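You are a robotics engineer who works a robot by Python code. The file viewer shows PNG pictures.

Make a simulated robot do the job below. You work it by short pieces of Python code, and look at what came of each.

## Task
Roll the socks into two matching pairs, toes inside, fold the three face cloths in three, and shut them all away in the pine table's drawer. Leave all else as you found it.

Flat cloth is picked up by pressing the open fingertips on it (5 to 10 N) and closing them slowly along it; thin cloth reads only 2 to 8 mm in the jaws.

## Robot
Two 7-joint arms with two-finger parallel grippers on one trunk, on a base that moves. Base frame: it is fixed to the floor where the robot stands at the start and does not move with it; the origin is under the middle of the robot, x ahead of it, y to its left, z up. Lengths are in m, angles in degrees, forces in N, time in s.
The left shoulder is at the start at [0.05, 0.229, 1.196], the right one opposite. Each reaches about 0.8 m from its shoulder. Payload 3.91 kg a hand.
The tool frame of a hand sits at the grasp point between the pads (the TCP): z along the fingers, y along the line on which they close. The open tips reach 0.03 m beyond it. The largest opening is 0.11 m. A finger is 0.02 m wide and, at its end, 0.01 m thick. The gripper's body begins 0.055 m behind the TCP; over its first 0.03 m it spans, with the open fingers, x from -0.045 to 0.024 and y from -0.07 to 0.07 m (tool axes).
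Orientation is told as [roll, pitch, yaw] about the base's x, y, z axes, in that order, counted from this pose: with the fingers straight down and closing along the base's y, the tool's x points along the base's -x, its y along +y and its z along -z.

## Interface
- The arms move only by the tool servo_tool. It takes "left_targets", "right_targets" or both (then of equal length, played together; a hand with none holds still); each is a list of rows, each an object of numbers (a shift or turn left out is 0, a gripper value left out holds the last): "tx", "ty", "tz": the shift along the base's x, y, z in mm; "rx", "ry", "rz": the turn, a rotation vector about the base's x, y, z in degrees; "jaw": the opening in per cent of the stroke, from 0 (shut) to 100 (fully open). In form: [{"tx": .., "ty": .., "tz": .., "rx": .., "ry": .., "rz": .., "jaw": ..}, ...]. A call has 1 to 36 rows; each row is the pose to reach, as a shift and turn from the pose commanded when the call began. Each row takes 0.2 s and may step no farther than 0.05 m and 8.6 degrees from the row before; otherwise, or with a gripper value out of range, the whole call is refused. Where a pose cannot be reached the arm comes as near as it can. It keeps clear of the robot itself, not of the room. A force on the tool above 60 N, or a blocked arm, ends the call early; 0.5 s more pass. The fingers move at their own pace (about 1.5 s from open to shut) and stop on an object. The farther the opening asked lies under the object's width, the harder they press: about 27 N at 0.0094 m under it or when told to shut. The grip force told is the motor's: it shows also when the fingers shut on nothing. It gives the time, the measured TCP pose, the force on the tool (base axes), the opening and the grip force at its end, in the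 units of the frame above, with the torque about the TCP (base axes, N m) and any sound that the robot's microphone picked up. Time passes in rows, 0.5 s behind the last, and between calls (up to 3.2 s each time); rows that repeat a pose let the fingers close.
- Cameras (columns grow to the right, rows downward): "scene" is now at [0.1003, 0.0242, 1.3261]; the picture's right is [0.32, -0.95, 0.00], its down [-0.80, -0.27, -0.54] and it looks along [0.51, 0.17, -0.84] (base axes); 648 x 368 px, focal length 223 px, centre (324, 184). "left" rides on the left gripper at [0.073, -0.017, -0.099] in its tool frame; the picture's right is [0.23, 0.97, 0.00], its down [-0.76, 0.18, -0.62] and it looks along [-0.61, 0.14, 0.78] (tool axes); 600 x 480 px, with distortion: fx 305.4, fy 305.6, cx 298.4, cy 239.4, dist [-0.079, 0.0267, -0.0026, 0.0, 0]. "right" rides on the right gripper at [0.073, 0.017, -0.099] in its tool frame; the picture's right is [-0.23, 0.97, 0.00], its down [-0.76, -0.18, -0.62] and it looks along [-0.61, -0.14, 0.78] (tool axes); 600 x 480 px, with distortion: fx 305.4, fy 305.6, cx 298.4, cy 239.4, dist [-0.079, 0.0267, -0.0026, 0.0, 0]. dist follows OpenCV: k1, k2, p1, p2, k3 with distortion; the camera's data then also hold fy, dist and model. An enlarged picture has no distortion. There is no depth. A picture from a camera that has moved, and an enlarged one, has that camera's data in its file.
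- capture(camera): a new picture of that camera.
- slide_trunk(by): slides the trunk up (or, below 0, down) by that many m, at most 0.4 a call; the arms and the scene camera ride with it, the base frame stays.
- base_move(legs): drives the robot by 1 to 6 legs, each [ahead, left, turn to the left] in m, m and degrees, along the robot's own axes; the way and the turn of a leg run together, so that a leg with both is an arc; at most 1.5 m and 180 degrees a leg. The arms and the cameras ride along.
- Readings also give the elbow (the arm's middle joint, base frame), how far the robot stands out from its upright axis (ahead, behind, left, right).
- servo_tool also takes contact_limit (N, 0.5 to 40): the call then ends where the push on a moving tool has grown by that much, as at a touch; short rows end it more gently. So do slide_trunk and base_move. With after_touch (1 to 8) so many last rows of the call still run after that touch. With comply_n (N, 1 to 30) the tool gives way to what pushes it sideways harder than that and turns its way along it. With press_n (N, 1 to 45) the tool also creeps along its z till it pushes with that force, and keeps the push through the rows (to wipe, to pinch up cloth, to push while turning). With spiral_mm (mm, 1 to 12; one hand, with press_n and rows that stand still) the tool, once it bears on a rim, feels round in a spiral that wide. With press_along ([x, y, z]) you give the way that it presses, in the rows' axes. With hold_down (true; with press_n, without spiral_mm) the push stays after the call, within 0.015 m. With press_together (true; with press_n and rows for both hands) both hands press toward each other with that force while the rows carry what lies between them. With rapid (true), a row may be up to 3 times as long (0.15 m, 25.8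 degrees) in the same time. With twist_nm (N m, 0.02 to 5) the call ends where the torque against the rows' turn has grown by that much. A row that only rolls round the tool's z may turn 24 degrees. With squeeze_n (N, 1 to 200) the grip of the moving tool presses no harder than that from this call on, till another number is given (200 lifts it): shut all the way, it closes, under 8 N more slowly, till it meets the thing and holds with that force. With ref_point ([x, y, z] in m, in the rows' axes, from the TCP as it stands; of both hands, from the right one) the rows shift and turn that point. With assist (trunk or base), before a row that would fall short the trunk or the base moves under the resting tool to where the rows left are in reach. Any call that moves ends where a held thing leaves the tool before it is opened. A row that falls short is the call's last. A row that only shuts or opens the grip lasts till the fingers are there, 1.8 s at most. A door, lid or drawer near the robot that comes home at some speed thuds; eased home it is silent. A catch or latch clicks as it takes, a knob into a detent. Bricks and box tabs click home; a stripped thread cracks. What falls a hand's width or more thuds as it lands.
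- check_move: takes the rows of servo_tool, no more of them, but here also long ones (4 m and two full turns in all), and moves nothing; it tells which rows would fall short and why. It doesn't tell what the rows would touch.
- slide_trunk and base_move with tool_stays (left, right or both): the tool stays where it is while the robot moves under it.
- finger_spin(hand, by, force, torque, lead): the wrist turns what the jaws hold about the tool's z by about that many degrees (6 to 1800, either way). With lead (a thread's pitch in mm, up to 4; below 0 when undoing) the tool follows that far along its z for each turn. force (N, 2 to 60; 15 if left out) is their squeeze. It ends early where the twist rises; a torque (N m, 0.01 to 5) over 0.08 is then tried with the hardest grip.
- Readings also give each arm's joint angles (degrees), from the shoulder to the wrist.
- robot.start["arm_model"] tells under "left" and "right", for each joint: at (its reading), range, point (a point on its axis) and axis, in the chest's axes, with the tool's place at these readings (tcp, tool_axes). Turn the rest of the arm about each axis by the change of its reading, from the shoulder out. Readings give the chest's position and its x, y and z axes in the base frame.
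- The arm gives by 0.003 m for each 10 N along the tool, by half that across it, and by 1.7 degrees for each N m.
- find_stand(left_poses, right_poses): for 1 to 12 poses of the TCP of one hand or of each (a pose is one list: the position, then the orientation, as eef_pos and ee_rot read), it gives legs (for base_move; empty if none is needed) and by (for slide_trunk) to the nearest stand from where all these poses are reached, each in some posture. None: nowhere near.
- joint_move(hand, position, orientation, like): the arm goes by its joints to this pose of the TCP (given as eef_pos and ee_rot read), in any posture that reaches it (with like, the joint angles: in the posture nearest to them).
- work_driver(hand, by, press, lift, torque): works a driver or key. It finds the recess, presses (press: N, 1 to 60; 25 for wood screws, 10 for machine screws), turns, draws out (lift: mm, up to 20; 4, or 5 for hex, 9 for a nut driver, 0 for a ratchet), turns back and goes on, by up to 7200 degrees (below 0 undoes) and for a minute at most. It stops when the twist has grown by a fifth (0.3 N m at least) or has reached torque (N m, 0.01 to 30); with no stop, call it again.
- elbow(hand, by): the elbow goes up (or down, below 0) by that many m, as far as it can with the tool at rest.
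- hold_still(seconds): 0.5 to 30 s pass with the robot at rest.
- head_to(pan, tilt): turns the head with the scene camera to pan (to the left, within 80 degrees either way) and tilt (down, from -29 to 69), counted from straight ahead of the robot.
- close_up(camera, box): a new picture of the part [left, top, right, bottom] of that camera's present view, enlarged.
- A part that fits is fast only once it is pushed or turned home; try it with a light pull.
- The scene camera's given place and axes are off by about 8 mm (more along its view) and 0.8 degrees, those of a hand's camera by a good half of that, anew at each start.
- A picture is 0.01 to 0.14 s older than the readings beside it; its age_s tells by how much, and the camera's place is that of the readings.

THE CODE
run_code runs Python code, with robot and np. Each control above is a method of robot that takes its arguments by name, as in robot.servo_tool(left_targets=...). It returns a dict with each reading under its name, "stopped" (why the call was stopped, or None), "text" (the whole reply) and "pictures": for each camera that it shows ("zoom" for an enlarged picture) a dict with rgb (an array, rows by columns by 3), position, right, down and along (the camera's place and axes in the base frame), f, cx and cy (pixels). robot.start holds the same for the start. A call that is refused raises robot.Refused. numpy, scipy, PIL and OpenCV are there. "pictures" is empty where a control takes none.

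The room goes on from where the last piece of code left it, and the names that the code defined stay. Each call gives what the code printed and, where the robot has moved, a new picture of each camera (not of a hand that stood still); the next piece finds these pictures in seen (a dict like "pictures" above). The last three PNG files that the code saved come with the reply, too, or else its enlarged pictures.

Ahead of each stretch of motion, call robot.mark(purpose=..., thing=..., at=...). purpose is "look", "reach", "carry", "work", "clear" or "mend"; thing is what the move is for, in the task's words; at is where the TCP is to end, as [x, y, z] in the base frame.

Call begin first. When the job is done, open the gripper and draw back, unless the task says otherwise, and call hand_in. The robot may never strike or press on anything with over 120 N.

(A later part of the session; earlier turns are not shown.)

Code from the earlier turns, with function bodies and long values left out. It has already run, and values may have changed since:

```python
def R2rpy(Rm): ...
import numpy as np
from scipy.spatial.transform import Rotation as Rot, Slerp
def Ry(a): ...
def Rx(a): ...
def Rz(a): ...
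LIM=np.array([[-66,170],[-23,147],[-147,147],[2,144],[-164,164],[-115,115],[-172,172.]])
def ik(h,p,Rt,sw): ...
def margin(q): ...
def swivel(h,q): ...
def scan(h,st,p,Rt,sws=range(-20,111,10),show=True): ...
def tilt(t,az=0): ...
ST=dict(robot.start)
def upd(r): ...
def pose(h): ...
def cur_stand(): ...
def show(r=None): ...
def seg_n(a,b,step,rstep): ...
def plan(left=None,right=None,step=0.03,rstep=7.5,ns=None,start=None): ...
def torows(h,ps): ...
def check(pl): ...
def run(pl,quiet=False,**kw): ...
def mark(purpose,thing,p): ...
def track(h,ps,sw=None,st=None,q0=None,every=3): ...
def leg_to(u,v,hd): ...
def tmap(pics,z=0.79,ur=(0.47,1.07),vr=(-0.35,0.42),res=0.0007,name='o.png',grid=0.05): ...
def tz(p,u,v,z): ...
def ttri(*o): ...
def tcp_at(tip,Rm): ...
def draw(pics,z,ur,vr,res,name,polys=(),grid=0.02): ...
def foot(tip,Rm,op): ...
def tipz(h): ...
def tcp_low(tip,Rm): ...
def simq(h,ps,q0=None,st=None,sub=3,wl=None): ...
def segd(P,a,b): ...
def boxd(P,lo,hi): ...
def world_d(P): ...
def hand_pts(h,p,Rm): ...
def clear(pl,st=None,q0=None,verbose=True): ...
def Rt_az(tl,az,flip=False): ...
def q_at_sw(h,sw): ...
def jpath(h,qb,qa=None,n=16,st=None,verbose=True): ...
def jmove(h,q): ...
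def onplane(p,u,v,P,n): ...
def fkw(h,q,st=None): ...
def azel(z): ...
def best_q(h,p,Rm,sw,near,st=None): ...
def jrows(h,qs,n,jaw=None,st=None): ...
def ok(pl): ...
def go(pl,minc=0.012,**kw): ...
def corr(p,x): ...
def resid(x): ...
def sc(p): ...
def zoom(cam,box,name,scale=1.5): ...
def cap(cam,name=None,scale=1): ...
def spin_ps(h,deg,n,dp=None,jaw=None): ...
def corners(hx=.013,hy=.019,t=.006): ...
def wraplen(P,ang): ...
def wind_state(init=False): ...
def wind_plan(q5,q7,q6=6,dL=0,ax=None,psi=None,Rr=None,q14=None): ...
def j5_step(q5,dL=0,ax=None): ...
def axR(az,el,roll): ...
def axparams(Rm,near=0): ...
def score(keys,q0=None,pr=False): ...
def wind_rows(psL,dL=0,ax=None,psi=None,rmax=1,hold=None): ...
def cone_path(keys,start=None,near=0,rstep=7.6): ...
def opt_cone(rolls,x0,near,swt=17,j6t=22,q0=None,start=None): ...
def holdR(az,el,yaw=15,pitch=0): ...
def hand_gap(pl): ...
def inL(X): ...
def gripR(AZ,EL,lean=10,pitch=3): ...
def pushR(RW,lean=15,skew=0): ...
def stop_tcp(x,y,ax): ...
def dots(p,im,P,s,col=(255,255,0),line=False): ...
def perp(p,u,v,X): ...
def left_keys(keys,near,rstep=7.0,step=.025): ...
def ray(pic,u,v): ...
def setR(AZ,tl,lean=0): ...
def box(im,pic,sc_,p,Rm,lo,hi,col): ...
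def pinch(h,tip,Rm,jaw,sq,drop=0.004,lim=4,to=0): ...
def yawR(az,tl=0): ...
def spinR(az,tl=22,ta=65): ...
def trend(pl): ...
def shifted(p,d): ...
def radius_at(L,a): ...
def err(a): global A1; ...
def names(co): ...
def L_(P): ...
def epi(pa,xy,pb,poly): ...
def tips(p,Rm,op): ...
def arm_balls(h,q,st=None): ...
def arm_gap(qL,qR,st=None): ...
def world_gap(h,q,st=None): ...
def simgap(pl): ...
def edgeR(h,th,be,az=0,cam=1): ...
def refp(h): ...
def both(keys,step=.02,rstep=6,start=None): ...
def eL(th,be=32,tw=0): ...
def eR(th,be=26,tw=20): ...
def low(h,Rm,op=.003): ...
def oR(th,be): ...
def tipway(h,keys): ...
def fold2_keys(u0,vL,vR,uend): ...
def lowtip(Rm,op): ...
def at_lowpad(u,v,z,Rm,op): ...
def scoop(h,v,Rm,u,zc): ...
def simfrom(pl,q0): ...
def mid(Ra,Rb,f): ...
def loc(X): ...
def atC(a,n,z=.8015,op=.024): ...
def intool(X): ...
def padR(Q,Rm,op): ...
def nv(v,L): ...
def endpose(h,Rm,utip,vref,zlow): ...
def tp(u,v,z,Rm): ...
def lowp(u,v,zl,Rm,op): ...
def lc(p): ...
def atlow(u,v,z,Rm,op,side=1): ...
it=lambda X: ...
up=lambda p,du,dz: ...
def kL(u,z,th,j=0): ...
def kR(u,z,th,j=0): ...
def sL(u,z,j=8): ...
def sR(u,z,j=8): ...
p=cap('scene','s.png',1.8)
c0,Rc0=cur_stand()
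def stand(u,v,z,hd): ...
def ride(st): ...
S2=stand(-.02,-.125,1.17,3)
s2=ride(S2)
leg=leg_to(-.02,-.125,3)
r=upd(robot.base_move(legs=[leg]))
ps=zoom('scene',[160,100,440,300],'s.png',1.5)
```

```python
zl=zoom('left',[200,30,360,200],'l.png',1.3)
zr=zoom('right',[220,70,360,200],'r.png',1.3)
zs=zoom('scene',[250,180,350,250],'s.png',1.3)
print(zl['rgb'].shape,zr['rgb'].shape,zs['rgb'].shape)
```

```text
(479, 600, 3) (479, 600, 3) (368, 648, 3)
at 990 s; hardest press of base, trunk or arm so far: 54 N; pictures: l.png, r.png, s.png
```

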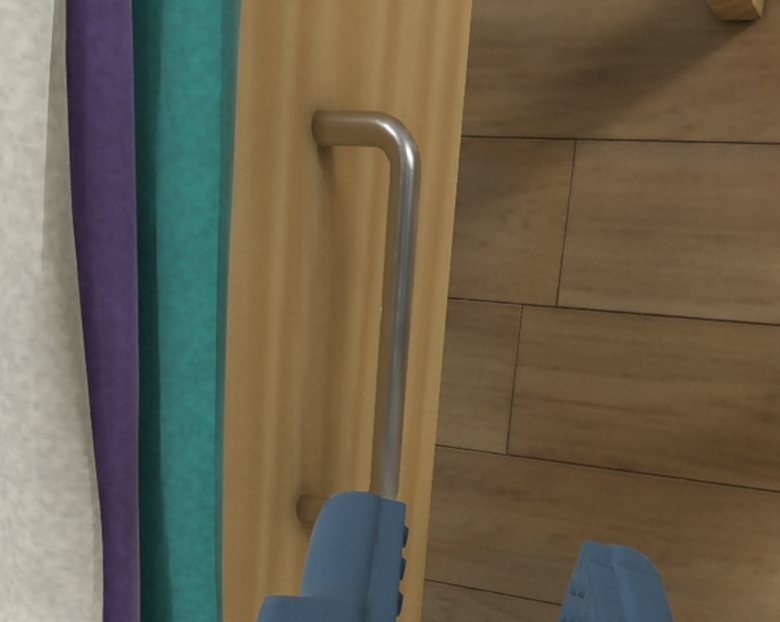

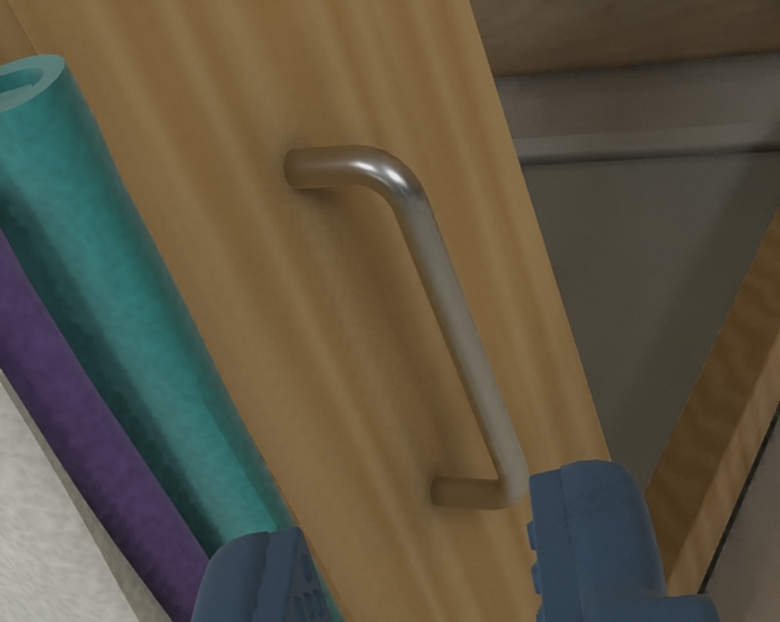

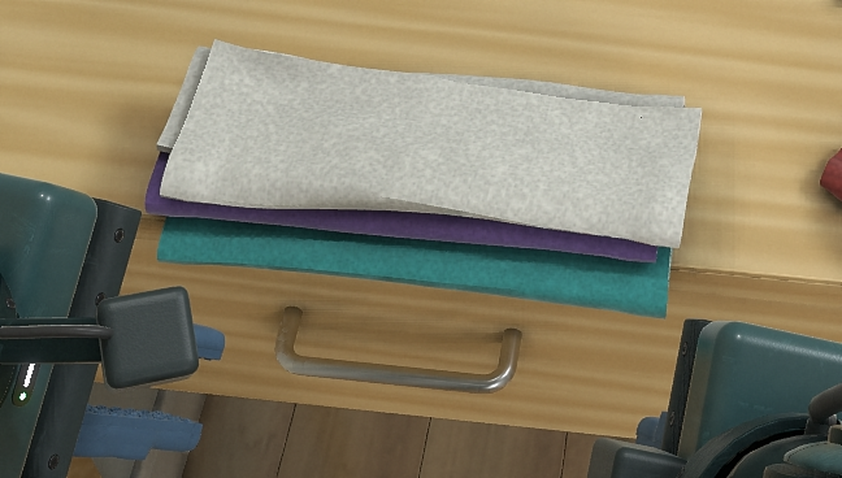

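```python
s_=1.3
def o_(p,x,y): return (p,x/s_,y/s_)
print('right post base',ttri(o_(lc(zl),318,128),o_(zr,291,168)),ttri(o_(lc(zl),318,128),o_(zr,291,168),o_(zs,512,334)))
print('left post base',ttri(o_(lc(zl),303,509),o_(zr,436,492)),ttri(o_(lc(zl),303,509),o_(zr,436,492),o_(zs,293,312)))
print('right bend',ttri(o_(lc(zl),396,138),o_(zr,390,177)),ttri(o_(lc(zl),396,138),o_(zr,390,177),o_(zs,502,379)))
for xy in [(403,200),(394,350),(386,480)]:
    print('bar',epi(lc(zl),(xy[0]/s_,xy[1]/s_),zr,[(412/s_,210/s_),(513/s_,475/s_)]))
print('drawer bottom edge',epi(lc(zl),(452/s_,250/s_),zr,[(470/s_,0),(612/s_,465/s_)]))
print('table edge',[np.round(tz(ps,x/1.5,y/1.5,.801),3) for x,y in [(220,290),(590,327),(741,342)]],[np.round(tz(ps,x/1.5,y/1.5,.801),3) for x,y in [(348,65),(717,88)]])
print('teal near',[np.round(tz(zs,x/s_,y/s_,.80),3) for x,y in [(159,260),(400,280),(666,317)]])
print('grey',[np.round(tz(zs,x/s_,y/s_,.85),3) for x,y in [(162,194),(680,246),(215,40),(702,108)]])
```

```text
right post base (array([ 0.501 , -0.0302,  0.7158]), np.float64(0.0027)) (array([ 0.4985, -0.0302,  0.7162]), np.float64(0.0046))
left post base (array([0.4989, 0.0881, 0.7163]), np.float64(0.0023)) (array([0.4976, 0.0885, 0.7159]), np.float64(0.0037))
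right bend (array([ 0.4709, -0.0278,  0.7182]), np.float64(0.0036)) (array([ 0.4693, -0.0282,  0.7183]), np.float64(0.0049))
bar (array([ 0.4726, -0.0124,  0.71  ]), np.float64(0.0023))
bar (array([0.4842, 0.0319, 0.6901]), np.float64(0.0001))
bar (array([0.4809, 0.076 , 0.6942]), np.float64(0.0001))
drawer bottom edge (array([ 0.5045, -0.008 ,  0.6   ]), np.float64(0.0022))
table edge [array([0.496, 0.353, 0.801]), array([ 0.494, -0.115,  0.801]), array([ 0.494, -0.294,  0.801])] [array([0.997, 0.357, 0.801]), array([ 1.003, -0.298,  0.801])]
teal near [array([0.468, 0.137, 0.8  ]), array([0.47 , 0.018, 0.8  ]), array([ 0.464, -0.111,  0.8  ])]
grey [array([0.473, 0.127, 0.85 ]), array([ 0.472, -0.114,  0.85 ]), array([0.568, 0.128, 0.85 ]), array([ 0.552, -0.119,  0.85 ])]
at 990 s; hardest press of base, trunk or arm so far: 54 N; pictures: none, as the robot has not moved
```

```python
r=upd(robot.slide_trunk(by=-0.107)); show(r)
Rh=eL(72,17); BAR=np.array([.467,.048,.716]); H=BAR-.012*Rh[:,2]
RRw=oR(55,14); PRw=np.array([.37,-.095,.90])
pl=plan(left=[(H-.07*Rh[:,2],Rh,36),(H,Rh,36)],right=[(PRw,RRw,60),(None,None,60)])
hand_gap(pl); simgap(pl)
pl2=plan(left=[(H-.07*Rh[:,2],Rh,36),(H,Rh,36),(H+np.array([-.28,0,0]),Rh,36)],right=[(PRw,RRw,60),(None,None,60),(None,None,60)])
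hand_gap(pl2); simgap(pl2); print(check(pl2))
```

```text
left p [0.3391 0.0703 0.8339] z [ 0.42 -0.3  -0.86] x [-0.23 -0.95  0.21] open 0.0221 grip 0.0 F [-0.  -1.2 -0.3] q [ -8  18  -9 130  28 -88  99] E [-0.004  0.203  0.875] sw 21
right p [ 0.3173 -0.1211  0.8358] z [ 0.48  0.26 -0.84] x [ 0.04 -0.96 -0.28] open 0.0222 grip 0.0 F [-1.6  1.2 -1.1] q [ 40  28 -83 127  14 -86   5] E [ 0.237 -0.468  0.955] sw 56
t 991.7 chest [-0.0158 -0.1224  1.17  ] hd [0.0139, -0.1199, 19.2] out [0.4, 0.3, 0.38, 0.42]
  > hardest press of base, trunk or arm so far: 54 N
  > stops so far: 1
hand gap 0.077 3
  left clear (0.055, 'body', 'table', 8) margin 16 err 0.001 end q [ -5  16 -21  86  31  -3  78] E [0.01 0.19 0.87]
  right clear (0.157, 'upper', 'white', 4) margin 17 err 0.001 end q [ 48  22 -90 125  -7 -92   0] E [ 0.27 -0.44  0.97]
  arm gap 0.063 at 0
hand gap 0.077 3
  left clear (0.055, 'body', 'table', 8) margin 15 err 0.001 end q [-51  23 -20 107  25  22  73] E [-0.2   0.21  0.97]
  right clear (0.157, 'upper', 'white', 4) margin 17 err 0.001 end q [ 48  22 -90 125  -7 -92   0] E [ 0.27 -0.44  0.97]
  arm gap 0.063 at 0
19 rows; left hand would fall short: row 16, 17, 18, 19 (row 16: the arm would meet the robot's body; short by 0.029 m and 0.0 degrees; no clear posture reaches the last pose from here; it does with the base -0.1 m ahead and 0.0 to the left; with assist the robot looks for a place from which the rows are in reach)
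{'stopped': None, 'text': "left hand would fall short: row 16, 17, 18, 19 (row 16: the arm would meet the robot's body; short by 0.029 m and 0.0 degrees; no clear posture reaches the last pose from here; it does with the base -0.1 m ahead and 0.0 to the left; with assist the robot looks for a place from which the rows are in reach)", 'left hand would fall short': "row 16, 17, 18, 19 (row 16: the arm would meet the robot's body; short by 0.029 m and 0.0 degrees; no clear posture reaches the last pose from here; it does with the base -0.1 m ahead and 0.0 to the left; with assist the robot looks for a place from which the rows are in reach)", 'pictures': {}}
at 992 s; hardest press of base, trunk or arm so far: 54 N; pictures: scene, right, left
```

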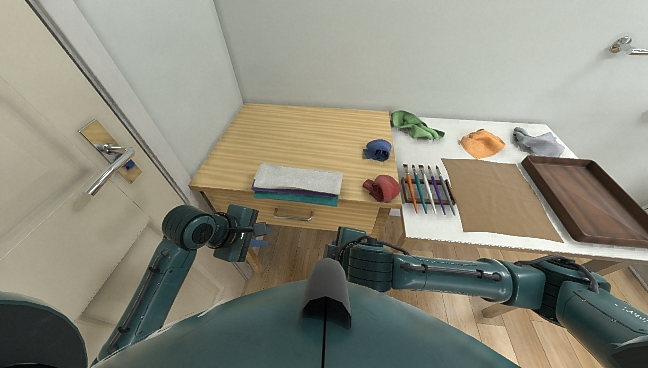

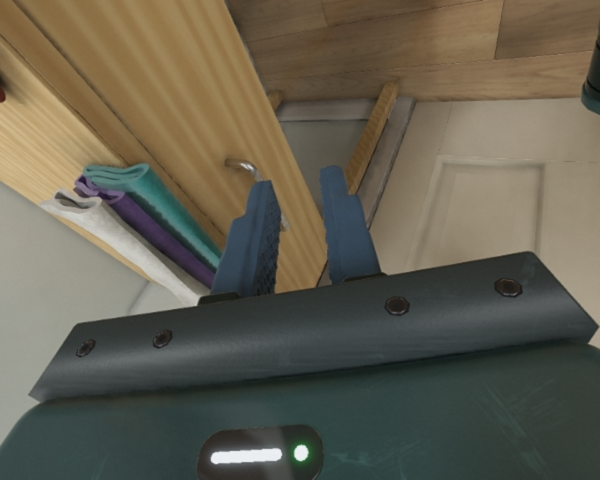

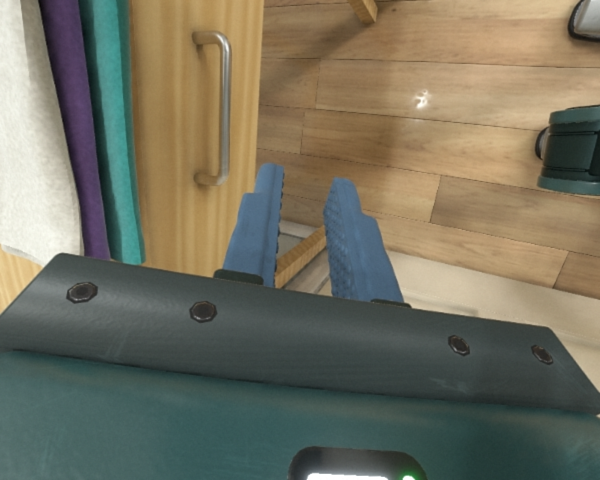

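```python
def pullplan(be,v,th2,L=.28,be2=None):
    Rh=eL(72,be); BAR=np.array([.467,v,.716]); H=BAR-.012*Rh[:,2]
    R2=eL(th2,be if be2 is None else be2)
    k=[(H-.07*Rh[:,2],Rh,36),(H,Rh,36),(H+np.array([-.08,0,0]),Rh,36),(BAR+np.array([-.18,0,0])-.012*R2[:,2],R2,36),(BAR+np.array([-L,0,0])-.012*R2[:,2],R2,36)]
    return plan(left=k,right=[(PRw,RRw,60)]+[(None,None,60)]*4)
for be,v,th2 in ((25,.058,72),(32,.058,72),(17,.055,40),(17,.055,30),(24,.058,40),(24,.058,30)):
    print('--',be,v,th2); pl2=pullplan(be,v,th2); hand_gap(pl2); simgap(pl2); check(pl2)
```

```text
-- 25 0.058 72
hand gap 0.084 0
  left clear (-0.003, 'upper', 'wall', 19) margin 16 err 0.002 end q [-37  47 -42 106  57  35  58] E [-0.11  0.32  0.98]
  right clear (0.157, 'upper', 'white', 4) margin 17 err 0.001 end q [ 48  22 -90 125  -7 -92   0] E [ 0.27 -0.44  0.97]
  arm gap 0.069 at 0
20 rows; left hand would fall short: row 18, 19, 20 (row 18: the arm would meet the robot's body; short by 0.016 m and 0.0 degrees; no clear posture reaches the last pose from here; it does with the base -0.1 m ahead and 0.0 to the left; it does with the tool turned by [-9.0, -3.0, -29.0] degrees about the base axes; with assist the robot looks for a place from which the rows are in reach)
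-- 32 0.058 72
hand gap 0.086 0
  left clear (0.038, 'body', 'table', 9) margin 15 err 0.001 end q [-51   7   5 105 119 -41 -28] E [-0.21  0.13  0.96]
  right clear (0.157, 'upper', 'white', 5) margin 17 err 0.001 end q [ 48  22 -90 125  -7 -92   0] E [ 0.27 -0.44  0.97]
  arm gap 0.071 at 0
21 rows; left hand would fall short: row 20, 21 (row 20: the arm would meet the robot's body; short by 0.02 m and 0.0 degrees; no clear posture reaches the last pose from here; it does with the base -0.1 m ahead and 0.0 to the left; it does with the tool turned by [-4.0, -1.0, -14.0] degrees about the base axes; with assist the robot looks for a place from which the rows are in reach)
-- 17 0.055 40
hand gap 0.08 0
  left clear (0.055, 'body', 'table', 8) margin 13 err 0.001 end q [-53  12  -6 127  23 -32  80] E [-0.21  0.16  0.97]
  right clear (0.157, 'upper', 'white', 4) margin 17 err 0.001 end q [ 48  22 -90 125  -7 -92   0] E [ 0.27 -0.44  0.97]
  arm gap 0.064 at 0
21 rows; left hand would fall short: row 20, 21 (row 20: the arm would meet the robot's body; short by 0.016 m and 0.0 degrees; the last pose is in reach with the trunk moved by -0.05 m; with assist the robot looks for a place from which the rows are in reach)
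-- 17 0.055 30
hand gap 0.067 17
  left clear (0.055, 'body', 'table', 8) margin 14 err 0.001 end q [-49  11  -5 130  20 -50  85] E [-0.2   0.15  0.95]
  right clear (0.157, 'upper', 'white', 4) margin 17 err 0.001 end q [ 48  22 -90 125  -7 -92   0] E [ 0.27 -0.44  0.97]
  arm gap 0.064 at 0
22 rows; every row is in reach
-- 24 0.058 40
hand gap 0.083 0
  left clear (0.025, 'upper', 'wall', 5) margin 14 err 0.002 end q [-52  17  -3 125  41 -33  69] E [-0.21  0.18  0.97]
  right clear (0.157, 'upper', 'white', 4) margin 17 err 0.001 end q [ 48  22 -90 125  -7 -92   0] E [ 0.27 -0.44  0.97]
  arm gap 0.068 at 0
21 rows; left hand would fall short: row 20, 21 (row 20: the arm would meet the robot's body; short by 0.015 m and 0.0 degrees; the last pose is in reach with the trunk moved by -0.05 m; with assist the robot looks for a place from which the rows are in reach)
-- 24 0.058 30
hand gap 0.08 17
  left clear (0.025, 'upper', 'wall', 5) margin 16 err 0.002 end q [-48  14  -2 128  35 -49  78] E [-0.19  0.17  0.95]
  right clear (0.157, 'upper', 'white', 4) margin 17 err 0.001 end q [ 48  22 -90 125  -7 -92   0] E [ 0.27 -0.44  0.97]
  arm gap 0.068 at 0
22 rows; every row is in reach
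at 992 s; hardest press of base, trunk or arm so far: 54 N; pictures: scene
```

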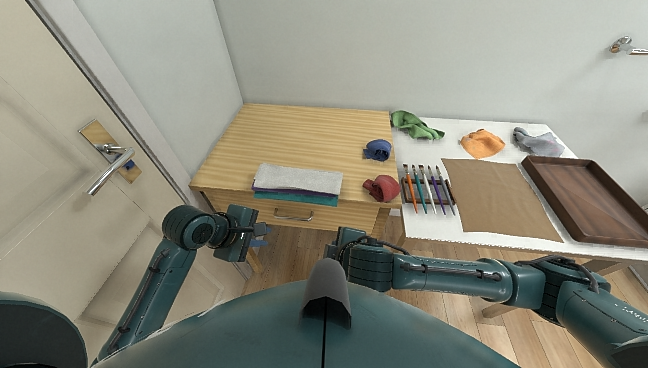

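```python
print('posts',ttri((lc(seen['left']),198,38),(seen['right'],228,163)))
Rh=eL(72,17); BAR=np.array([.467,.048,.716]); H=BAR-.015*Rh[:,2]
mark('reach','drawer handle',H)
pl=plan(left=[(H-.06*Rh[:,2],Rh,30),(H,Rh,30)],right=[(PRw,RRw,60),(None,None,60)],ns=[None,4])
r=go(pl)
pl_=cap('left','l.png',1.3); pr_=cap('right','r.png',1.3)
```

```text
posts (array([ 0.4993, -0.03  ,  0.7138]), np.float64(0.0023))
  left clear (0.058, 'body', 'table', 9) margin 16 err 0.001 end q [ -6  16 -21  87  31  -3  78] E [0.01 0.19 0.87]
  right clear (0.157, 'upper', 'white', 4) margin 17 err 0.001 end q [ 48  22 -90 125  -7 -92   0] E [ 0.27 -0.44  0.97]
10 rows; every row is in reach
left p [0.4533 0.0519 0.7197] z [ 0.91 -0.29 -0.3 ] x [-0.28 -0.96  0.09] open 0.033 grip 0.0 F [-0.8 -2.1 -0.8] q [ -6  16 -21  86  33  -3  76] E [0.005 0.185 0.869] sw 23
right p [ 0.3699 -0.0946  0.8989] z [ 0.79  0.24 -0.56] x [ 0.2  -0.97 -0.14] open 0.0663 grip 0.1 F [-1.8  1.5 -1.1] q [ 47  22 -89 125  -8 -91   0] E [ 0.269 -0.435  0.971] sw 60
t 994.0 chest [-0.0156 -0.1224  1.17  ] hd [0.0139, -0.1199, 19.2] out [0.52, 0.3, 0.37, 0.38]
  > left joints allow a turn about the tool's z of: [360.0, -130.0]
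  > right joints allow a turn about the tool's z of: [130.0, -250.0]
  > hardest press of base, trunk or arm so far: 54 N
  > stops so far: 1
at 994 s; hardest press of base, trunk or arm so far: 54 N; pictures: scene, right, left, l.png, r.png
```

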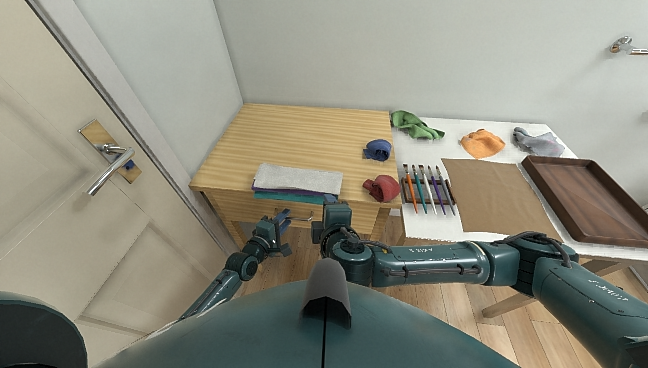

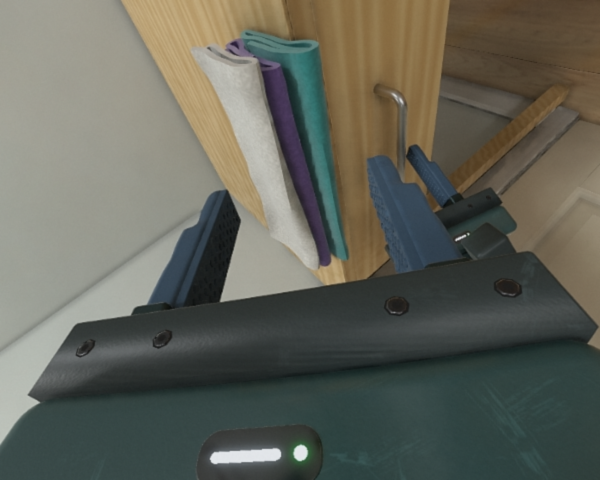

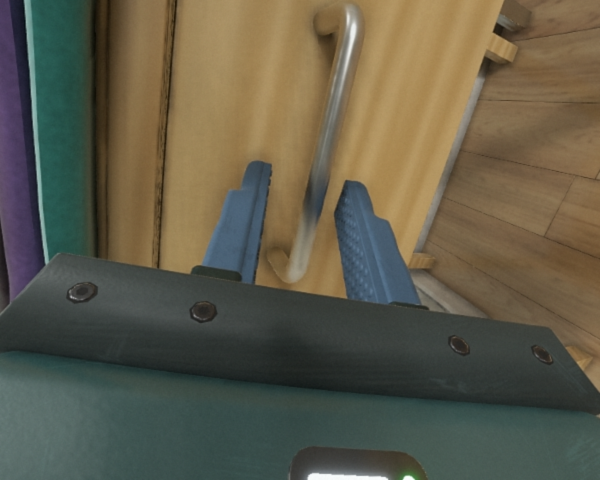

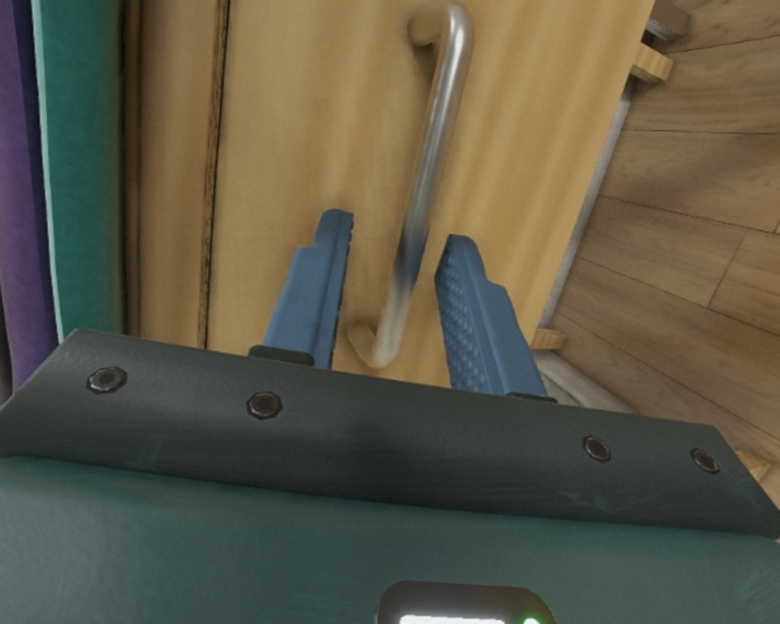

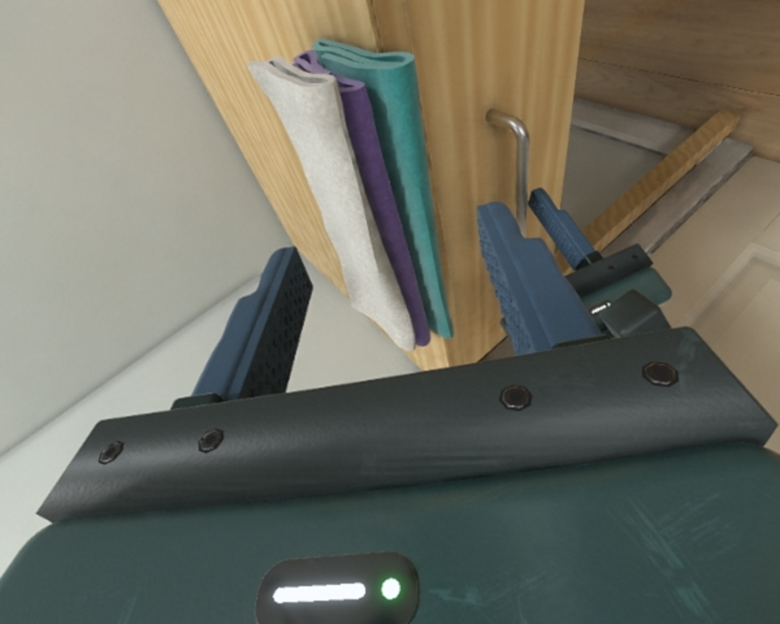

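```python
pL,RL=pose('left')
for xy in [(458,30),(435,150),(408,262),(386,350)]:
    X=onplane(lc(pl_),xy[0]/1.3,xy[1]/1.3,(.467,0,0),(1,0,0)); print(np.round(X,4),np.round(RL.T@(X-pL),4))
print('posts',[np.round(onplane(lc(pl_),x/1.3,y/1.3,(.5,0,0),(1,0,0)),4) for x,y in [(420,30),(358,332)]])
print('posts tri',ttri((lc(pl_),420/1.3,30/1.3),(pr_,491/1.3,118/1.3)),ttri((lc(pl_),457/1.3,22/1.3),(pr_,520/1.3,129/1.3)))
print('drawer top',[np.round(onplane(lc(pl_),x/1.3,y/1.3,(.5,0,0),(1,0,0)),4) for x,y in [(226,10),(204,330)]])
print('tabletop under',[np.round(onplane(lc(pl_),x/1.3,y/1.3,(.494,0,0),(1,0,0)),4) for x,y in [(137,10),(138,330),(122,200)]])
print('drawer bottom',[np.round(onplane(lc(pl_),x/1.3,y/1.3,(.5,0,0),(1,0,0)),4) for x,y in [(655,5),(535,325)]])
```

```text
[ 0.467  -0.0285  0.717 ] [ 0.0728 -0.0013  0.0367]
[0.467  0.0044 0.7149] [0.0411 0.0005 0.0277]
[0.467  0.0411 0.7145] [0.006  0.0007 0.0171]
[0.467  0.0754 0.7145] [-0.0268  0.0006  0.0071]
posts [array([ 0.5   , -0.0346,  0.7147]), array([0.5   , 0.0847, 0.713 ])]
posts tri (array([ 0.4948, -0.0328,  0.7173]), np.float64(0.0004)) (array([ 0.469 , -0.031 ,  0.7167]), np.float64(0.0002))
drawer top [array([ 0.5   , -0.0208,  0.7777]), array([0.5   , 0.0865, 0.7771])]
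tabletop under [array([ 0.494 , -0.0128,  0.7999]), array([0.494 , 0.0845, 0.7991]), array([0.494 , 0.0393, 0.8034])]
drawer bottom [array([ 0.5   , -0.0792,  0.6084]), array([0.5   , 0.0767, 0.6088])]
at 994 s; hardest press of base, trunk or arm so far: 54 N; pictures: none, as the robot has not moved
```

```python
mark('work','drawer',H+np.array([-.28,0,0]))
r=run(plan(left=[(pL,RL,0)],ns=[1]),squeeze_n=200)
pL,RL=pose('left')
pl=plan(left=[(pL+np.array([-.012,0,0]),RL,0),(pL+np.array([-.09,0,0]),RL,0)],ns=[2,6])
r=run(pl,comply_n=8)
ps=zoom('scene',[180,130,440,300],'s.png',1.5)
```

```text
left p [0.4519 0.0519 0.7164] z [ 0.91 -0.29 -0.3 ] x [-0.28 -0.96  0.1 ] open 0.0097 grip 27.1 F [-2.8 -2.3 -2.7] q [ -6  16 -21  86  33  -3  76] E [0.005 0.185 0.869] sw 23
right p [ 0.37   -0.0946  0.8987] z [ 0.79  0.24 -0.56] x [ 0.2  -0.97 -0.14] open 0.0663 grip 0.0 F [-1.8  1.5 -1.1] q [ 47  22 -89 125  -7 -91   0] E [ 0.269 -0.435  0.97 ] sw 60
t 994.8 chest [-0.0153 -0.1222  1.1698] hd [0.0132, -0.1228, 19.0] out [0.51, 0.3, 0.37, 0.38]
  > left_mean force: [-0.61, -2.35, -1.77]
  > right_mean force: [-2.12, 0.96, -1.15]
  > left joints allow a turn about the tool's z of: [360.0, -130.0]
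  > hardest press of base, trunk or arm so far: 54 N
  > stops so far: 1
left p [0.3673 0.0531 0.7169] z [ 0.91 -0.29 -0.3 ] x [-0.27 -0.96  0.1 ] open 0.0097 grip 27.0 F [ 7.4 -1.9 -7. ] q [-21  17 -18  98  31   0  73] E [-0.073  0.19   0.885] sw 22
right p [ 0.3711 -0.0943  0.8986] z [ 0.79  0.24 -0.56] x [ 0.2  -0.97 -0.14] open 0.0663 grip 0.0 F [-1.3  1.6 -1.1] q [ 47  22 -89 125  -7 -91   0] E [ 0.269 -0.435  0.971] sw 60
t 996.9 chest [-0.0144 -0.1221  1.17  ] hd [0.0133, -0.1228, 19.0] out [0.44, 0.3, 0.38, 0.38]
  > left joints allow a turn about the tool's z of: [360.0, -230.0]
  > hardest press of base, trunk or arm so far: 54 N
  > stops so far: 1
at 997 s; hardest press of base, trunk or arm so far: 54 N; pictures: scene, left, s.png
```

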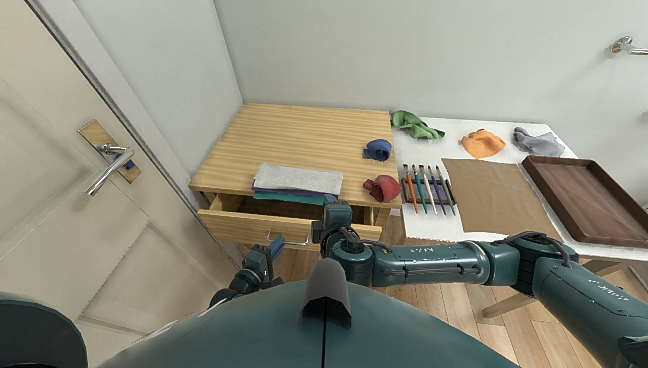

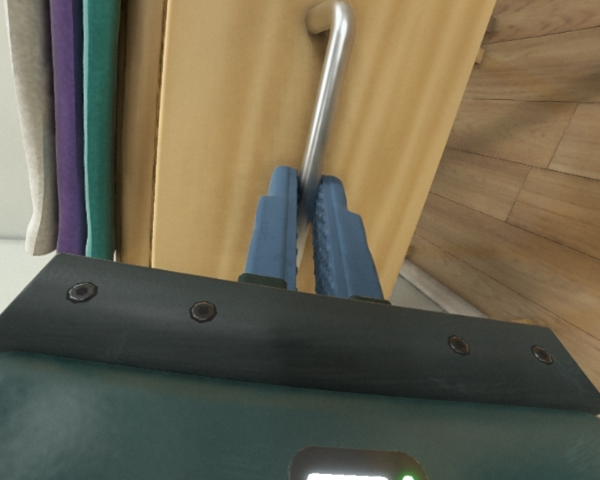

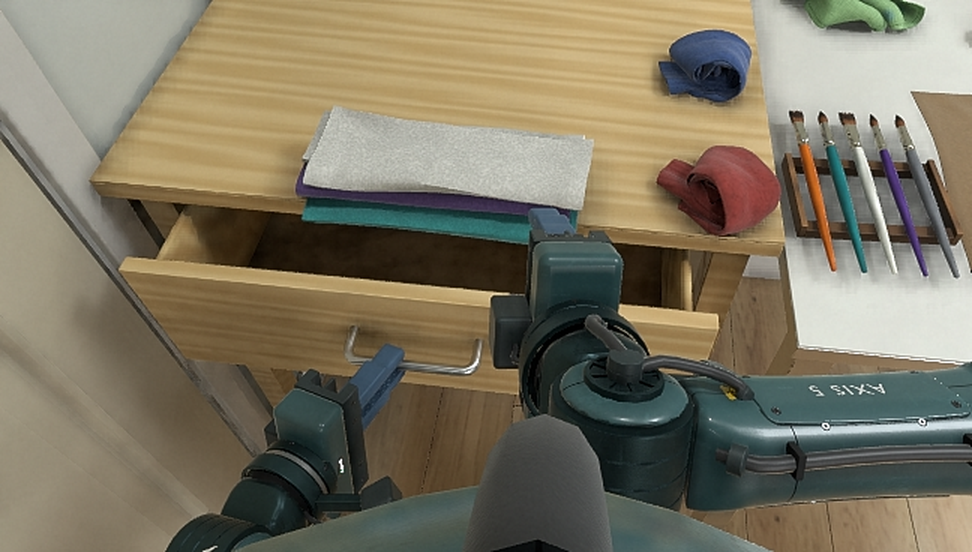

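```python
pL,RL=pose('left'); bar=pL+.015*RL[:,2]+np.array([0,0,-.0008]); print(bar)
def onbar(d,th):
    Rm=Rot.from_rotvec(np.radians(72-th)*np.array([0,1,0])).as_matrix()@RL
    return (bar+np.array([-d,.014*d,0])-.015*Rm[:,2],Rm,0)
print(np.round(onbar(.1,30)[1][:,2],2))
ks=[onbar(d,th) for d,th in zip(np.linspace(0,.115,8)[1:],np.linspace(72,30,8)[1:])]+[onbar(.195,30)]
pl=plan(left=ks,step=.018)
pl_b=dict(pl); pl_b['right']=[pose('right')+(60,)]*len(pl['left'])
hand_gap(pl_b); simgap(pl); check(pl)
```

```text
[0.3809 0.0488 0.7116]
[ 0.47 -0.29 -0.83]
hand gap 0.075 5
  left clear (0.14, 'upper', 'wall', 0) margin 14 err 0.001 end q [-50   8  -5 130  20 -50  83] E [-0.2   0.14  0.96]
  arm gap 0.073 at 6
12 rows; every row is in reach
at 997 s; hardest press of base, trunk or arm so far: 54 N; pictures: scene
```

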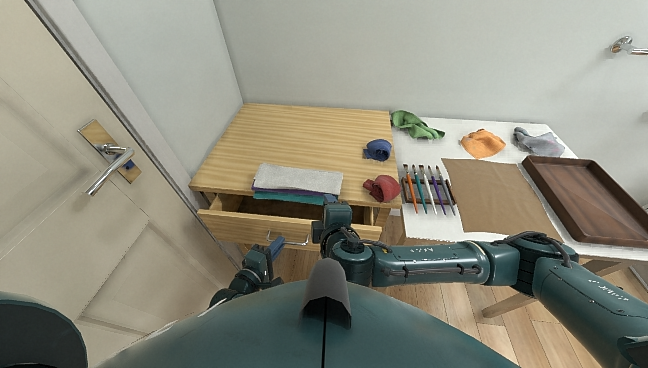

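```python
r=run(pl,contact_limit=20)
ps=zoom('scene',[160,130,440,330],'s.png',1.5)
```

```text
left p [0.1819 0.056  0.7315] z [ 0.51 -0.29 -0.81] x [-0.14 -0.96  0.25] open 0.0097 grip 26.9 F [7.3 0.4 3.2] q [-50   8  -4 131  20 -48  82] E [-0.205  0.136  0.959] sw 7
right p [ 0.3704 -0.0947  0.8992] z [ 0.79  0.24 -0.56] x [ 0.2  -0.97 -0.14] open 0.0663 grip 0.0 F [-1.4  1.6 -1. ] q [ 47  22 -89 125  -7 -91   0] E [ 0.269 -0.435  0.971] sw 60
t 1004.8 chest [-0.0153 -0.1221  1.1702] hd [0.0133, -0.1228, 19.0] out [0.44, 0.3, 0.32, 0.38]
  > left joints allow a turn about the tool's z of: [10.0, -30.0]
  > hardest press of base, trunk or arm so far: 54 N
  > stops so far: 1
at 1005 s; hardest press of base, trunk or arm so far: 54 N; pictures: scene, left, s.png
```

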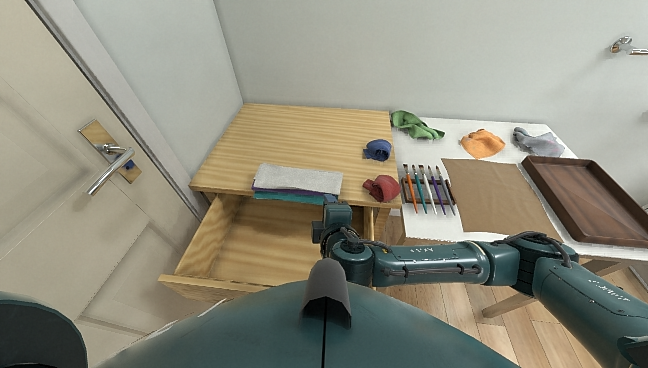

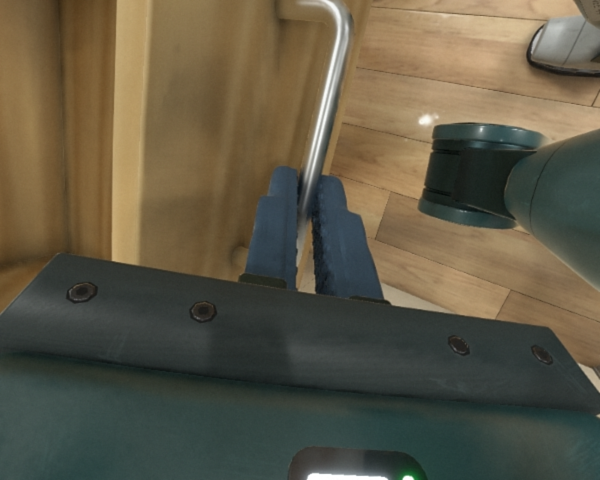

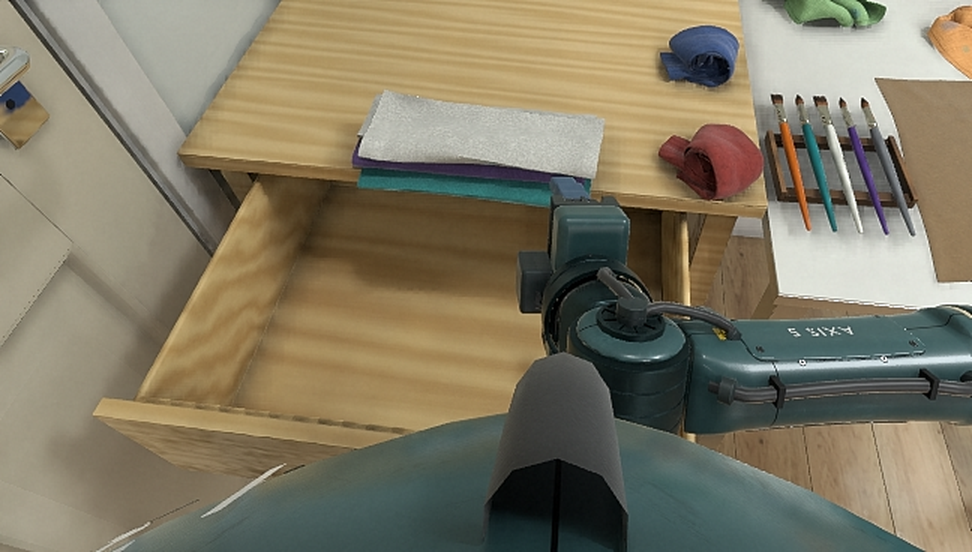

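```python
zs=zoom('scene',[150,175,300,305],'s.png',2)
zr=cap('right','r.png',1.3)
f_=lambda x,y,P,n,p=ps,s=1.5: np.round(onplane(p,x/s,y/s,P,n),3)
print('front top corners',f_(94,414,(0,0,.777),(0,0,1)),f_(103,398,(0,0,.777),(0,0,1)),f_(410,436,(0,0,.777),(0,0,1)))
for z in (.777,.765,.755):
    print(z,'left side inner top',f_(148,399,(0,0,z),(0,0,1)),f_(268,178,(0,0,z),(0,0,1)),' right side',f_(676,215,(0,0,z),(0,0,1)),f_(677,300,(0,0,z),(0,0,1)),f_(689,300,(0,0,z),(0,0,1)))
for v in (.26,.25,.24):
    print(v,'floor',f_(236,402,(0,v,0),(0,1,0)),f_(270,320,(0,v,0),(0,1,0)),f_(305,240,(0,v,0),(0,1,0)))
for v in (-.20,-.19):
    print(v,'floor r',f_(661,215,(0,v,0),(0,1,0)),f_(662,295,(0,v,0),(0,1,0)))
```

```text
front top corners [0.221 0.297 0.777] [0.235 0.298 0.777] [0.234 0.023 0.777]
0.777 left side inner top [0.238 0.258 0.777] [0.487 0.256 0.777]  right side [ 0.488 -0.205  0.777] [ 0.386 -0.203  0.777] [ 0.387 -0.215  0.777]
0.765 left side inner top [0.242 0.266 0.765] [0.496 0.265 0.765]  right side [ 0.497 -0.207  0.765] [ 0.393 -0.205  0.765] [ 0.394 -0.217  0.765]
0.755 left side inner top [0.244 0.273 0.755] [0.503 0.271 0.755]  right side [ 0.504 -0.208  0.755] [ 0.398 -0.207  0.755] [ 0.399 -0.219  0.755]
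0.26 floor [0.287 0.26  0.629] [0.382 0.26  0.634] [0.495 0.26  0.635]
0.25 floor [0.282 0.25  0.647] [0.374 0.25  0.652] [0.485 0.25  0.654]
0.24 floor [0.276 0.24  0.666] [0.366 0.24  0.671] [0.474 0.24  0.672]
-0.2 floor r [ 0.547 -0.2    0.694] [ 0.434 -0.2    0.698]
-0.19 floor r [ 0.494 -0.19   0.766] [ 0.394 -0.19   0.769]
at 1005 s; hardest press of base, trunk or arm so far: 54 N; pictures: s.png, r.png
```

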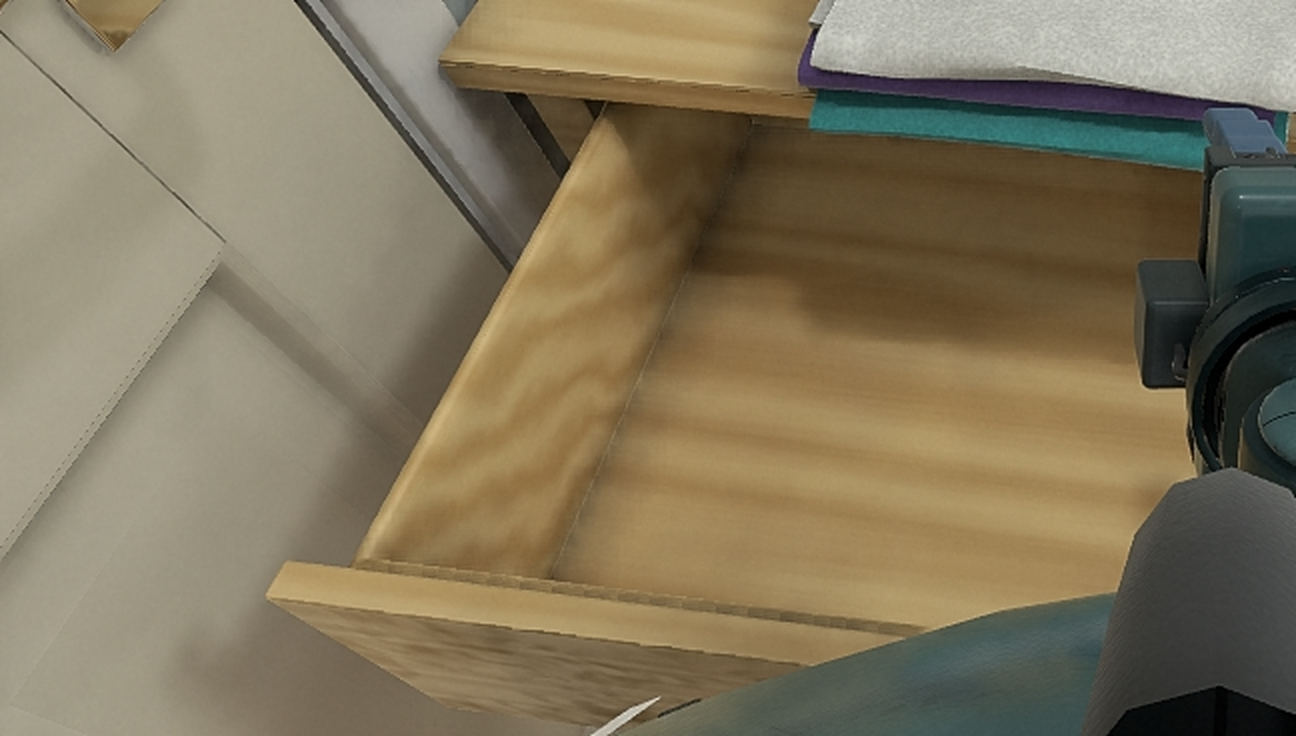

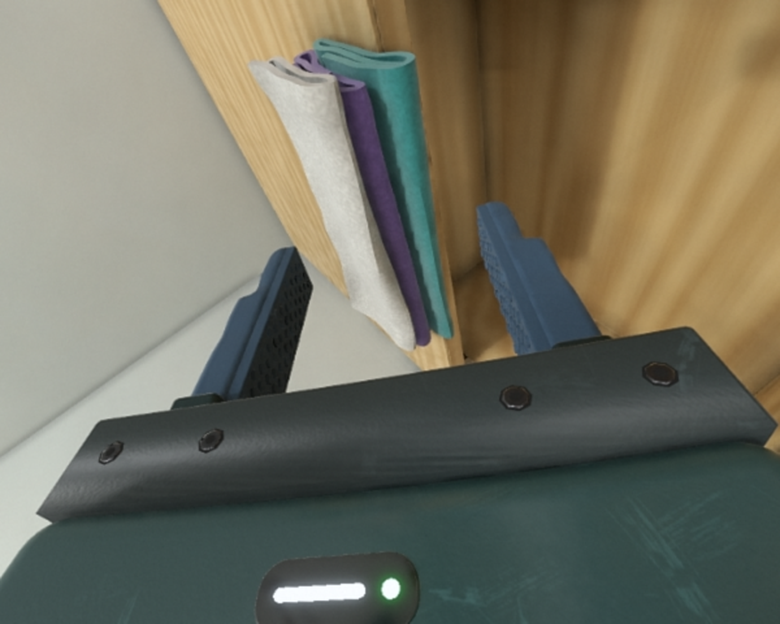

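```python
DOPEN=.278
def world_d(P):
    f=.50-DOPEN
    return {'lever':np.minimum(segd(P,[.28,.333,1.009],[.42,.333,1.009]),segd(P,[.42,.333,1.009],[.42,.39,1.009]))-.011,
            'wall':np.where(P[:,0]>.45,.365,.378)-P[:,1],'back':1.03-P[:,0],
            'top':boxd(P,[.494,-.298,.779],[1.02,.36,.801]),'white':boxd(P,[.405,-1.1,.70],[1.03,-.30,.80]),
            'dfront':boxd(P,[f,-.24,.608],[f+.028,.30,.777]),'dleft':boxd(P,[f,.26,.61],[.9,.277,.77]),'dright':boxd(P,[f,-.217,.61],[.9,-.202,.77]),
            'dfloor':boxd(P,[f,-.21,.61],[.9,.27,.632])}
zr2=zoom('right',[170,10,350,130],'r.png',1.3)
zr=cap('right')
print([np.round(onplane(zr,x/1.3,y/1.3,(0,-.113,0),(0,1,0)),4) for x,y in [(316,42),(375,52),(412,53),(414,58),(400,70)]])
print('edge',[np.round(onplane(zr,x/1.3,y/1.3,(0,0,.801),(0,0,1)),4) for x,y in [(368,5),(378,45)]])
print('under',[np.round(onplane(zr,x/1.3,y/1.3,(.494,0,0),(1,0,0)),4) for x,y in [(404,5),(410,45)]])
```

```text
[array([ 0.5491, -0.113 ,  0.8092]), array([ 0.4933, -0.113 ,  0.805 ]), array([ 0.4707, -0.113 ,  0.7983]), array([ 0.4649, -0.113 ,  0.802 ]), array([ 0.4614, -0.113 ,  0.814 ])]
edge [array([ 0.4961, -0.1331,  0.801 ]), array([ 0.4951, -0.1146,  0.801 ])]
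under [array([ 0.494 , -0.1263,  0.7807]), array([ 0.494 , -0.107 ,  0.7811])]
at 1005 s; hardest press of base, trunk or arm so far: 54 N; pictures: r.png
```

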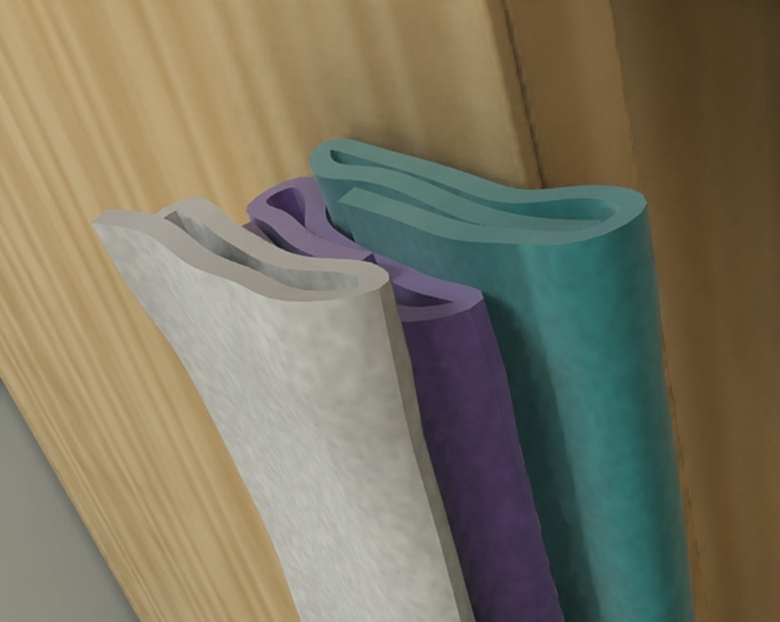

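```python
def yup(Rm): return Rm[:,1]*np.sign(Rm[2,1])
def upose(Rm,u,v,z,op): return (np.array([u,v,z])-.03*Rm[:,2]-op/2*yup(Rm),Rm,op/.11*100)
RLg,RRg=eL(62,16),oR(62,16); vL,vR=.084,-.062
pL,RL=pose('left'); pR,RR=pose('right')
kl=[(pL,RL,20),(pL-.036*RL[:,2],RL,20),((.185,.08,.835),eL(32,17),45),((.27,.095,.865),eL(46,16),75),upose(RLg,.46,vL+.012,.898,.11),upose(RLg,.517,vL,.868,.11)]
kr=[(pR,RR,60)]*4+[upose(RRg,.46,vR-.012,.90,.11),upose(RRg,.517,vR,.871,.11)]
pl=plan(left=kl,right=kr,ns=[2,2,None,None,None,4])
hand_gap(pl); simgap(pl); check(pl)
print(kl[-1][0],kr[-1][0])
```

```text
hand gap 0.053 19
  left clear (0.025, 'body', 'dfront', 1) margin 2 err 0.043 end q [ -6   3   1 111  30 -47  69] E [0.01 0.13 0.86]
  right clear (0.07, 'cam', 'dright', 19) margin 19 err 0.000 end q [ 49  19 -92 100 -15 -68   5] E [ 0.28 -0.42  0.97]
  arm gap 0.038 at 19
20 rows; left hand would fall short: row 6, 7, 8, 9, 10, 11 (row 6: joint 4 at its end (1 is at the shoulder); short by 0.013 m and 0.0 degrees; another posture of the arm reaches the last pose; with assist the robot looks for a place from which the rows are in reach)
[0.4657 0.0923 0.833 ] [ 0.4657 -0.0703  0.836 ]
at 1005 s; hardest press of base, trunk or arm so far: 54 N; pictures: scene
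```

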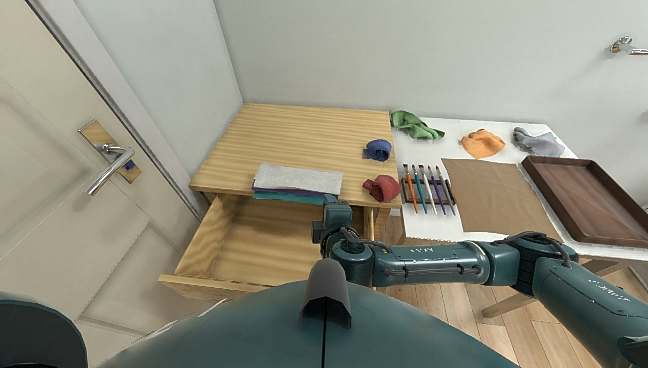

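```python
def tips_clear(pl):
    best=(9,)
    for h,ps_ in pl.items():
        for i,(p,Rm,j) in enumerate(ps_):
            o=j/100*.11/2
            loc=[(x,s*(o+t),z) for x in(-.01,.01) for s in(-1,1) for z,t in((.03,0),(.03,.01),(0,0),(0,.017),(-.05,.026))]
            P=p+np.array(loc)@Rm.T
            for k,dv in world_d(P).items():
                if dv.min()<best[0]: best=(round(float(dv.min()),3),h,k,i)
    print('  fingers',best); return best[0]
for k3,k4 in ((((.178,.095,.815),eL(48,20),30),((.27,.10,.85),eL(56,18),70)),(((.178,.11,.82),eL(54,22),30),((.27,.11,.845),eL(60,18),70))):
    kl=[(pL,RL,20),(pL-.036*RL[:,2],RL,20),k3,k4,upose(RLg,.46,vL+.012,.898,.11),upose(RLg,.517,vL,.868,.11)]
    pl=plan(left=kl,right=kr,ns=[2,2,None,None,None,4])
    hand_gap(pl); simgap(pl); tips_clear(pl); check(pl)
```

```text
hand gap 0.053 19
  left clear (0.025, 'body', 'dfront', 1) margin 2 err 0.001 end q [ -6   7  -1 111  29 -45  74] E [0.01 0.14 0.86]
  right clear (0.07, 'cam', 'dright', 19) margin 19 err 0.000 end q [ 49  19 -92 100 -15 -68   5] E [ 0.28 -0.42  0.97]
  arm gap 0.038 at 19
  fingers (0.006, 'left', 'dfront', 1)
20 rows; left hand would fall short: row 5, 6, 7 (row 5: the arm would meet the robot's body; short by 0.007 m and 2.0 degrees; another posture of the arm reaches the last pose; with assist the robot looks for a place from which the rows are in reach)
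hand gap 0.053 20
  left clear (0.025, 'body', 'dfront', 1) margin 2 err 0.001 end q [ -5  -3   6 111  31 -50  62] E [0.01 0.1  0.86]
  right clear (0.07, 'cam', 'dright', 20) margin 19 err 0.000 end q [ 49  19 -92 100 -15 -68   5] E [ 0.28 -0.42  0.97]
  arm gap 0.038 at 20
  fingers (0.006, 'left', 'dfront', 1)
21 rows; left hand would fall short: row 5, 6, 7, 8, 9 (row 5: the arm would meet the robot's body; short by 0.008 m and 3.0 degrees; another posture of the arm reaches the last pose; with assist the robot looks for a place from which the rows are in reach)
at 1005 s; hardest press of base, trunk or arm so far: 54 N; pictures: scene
```

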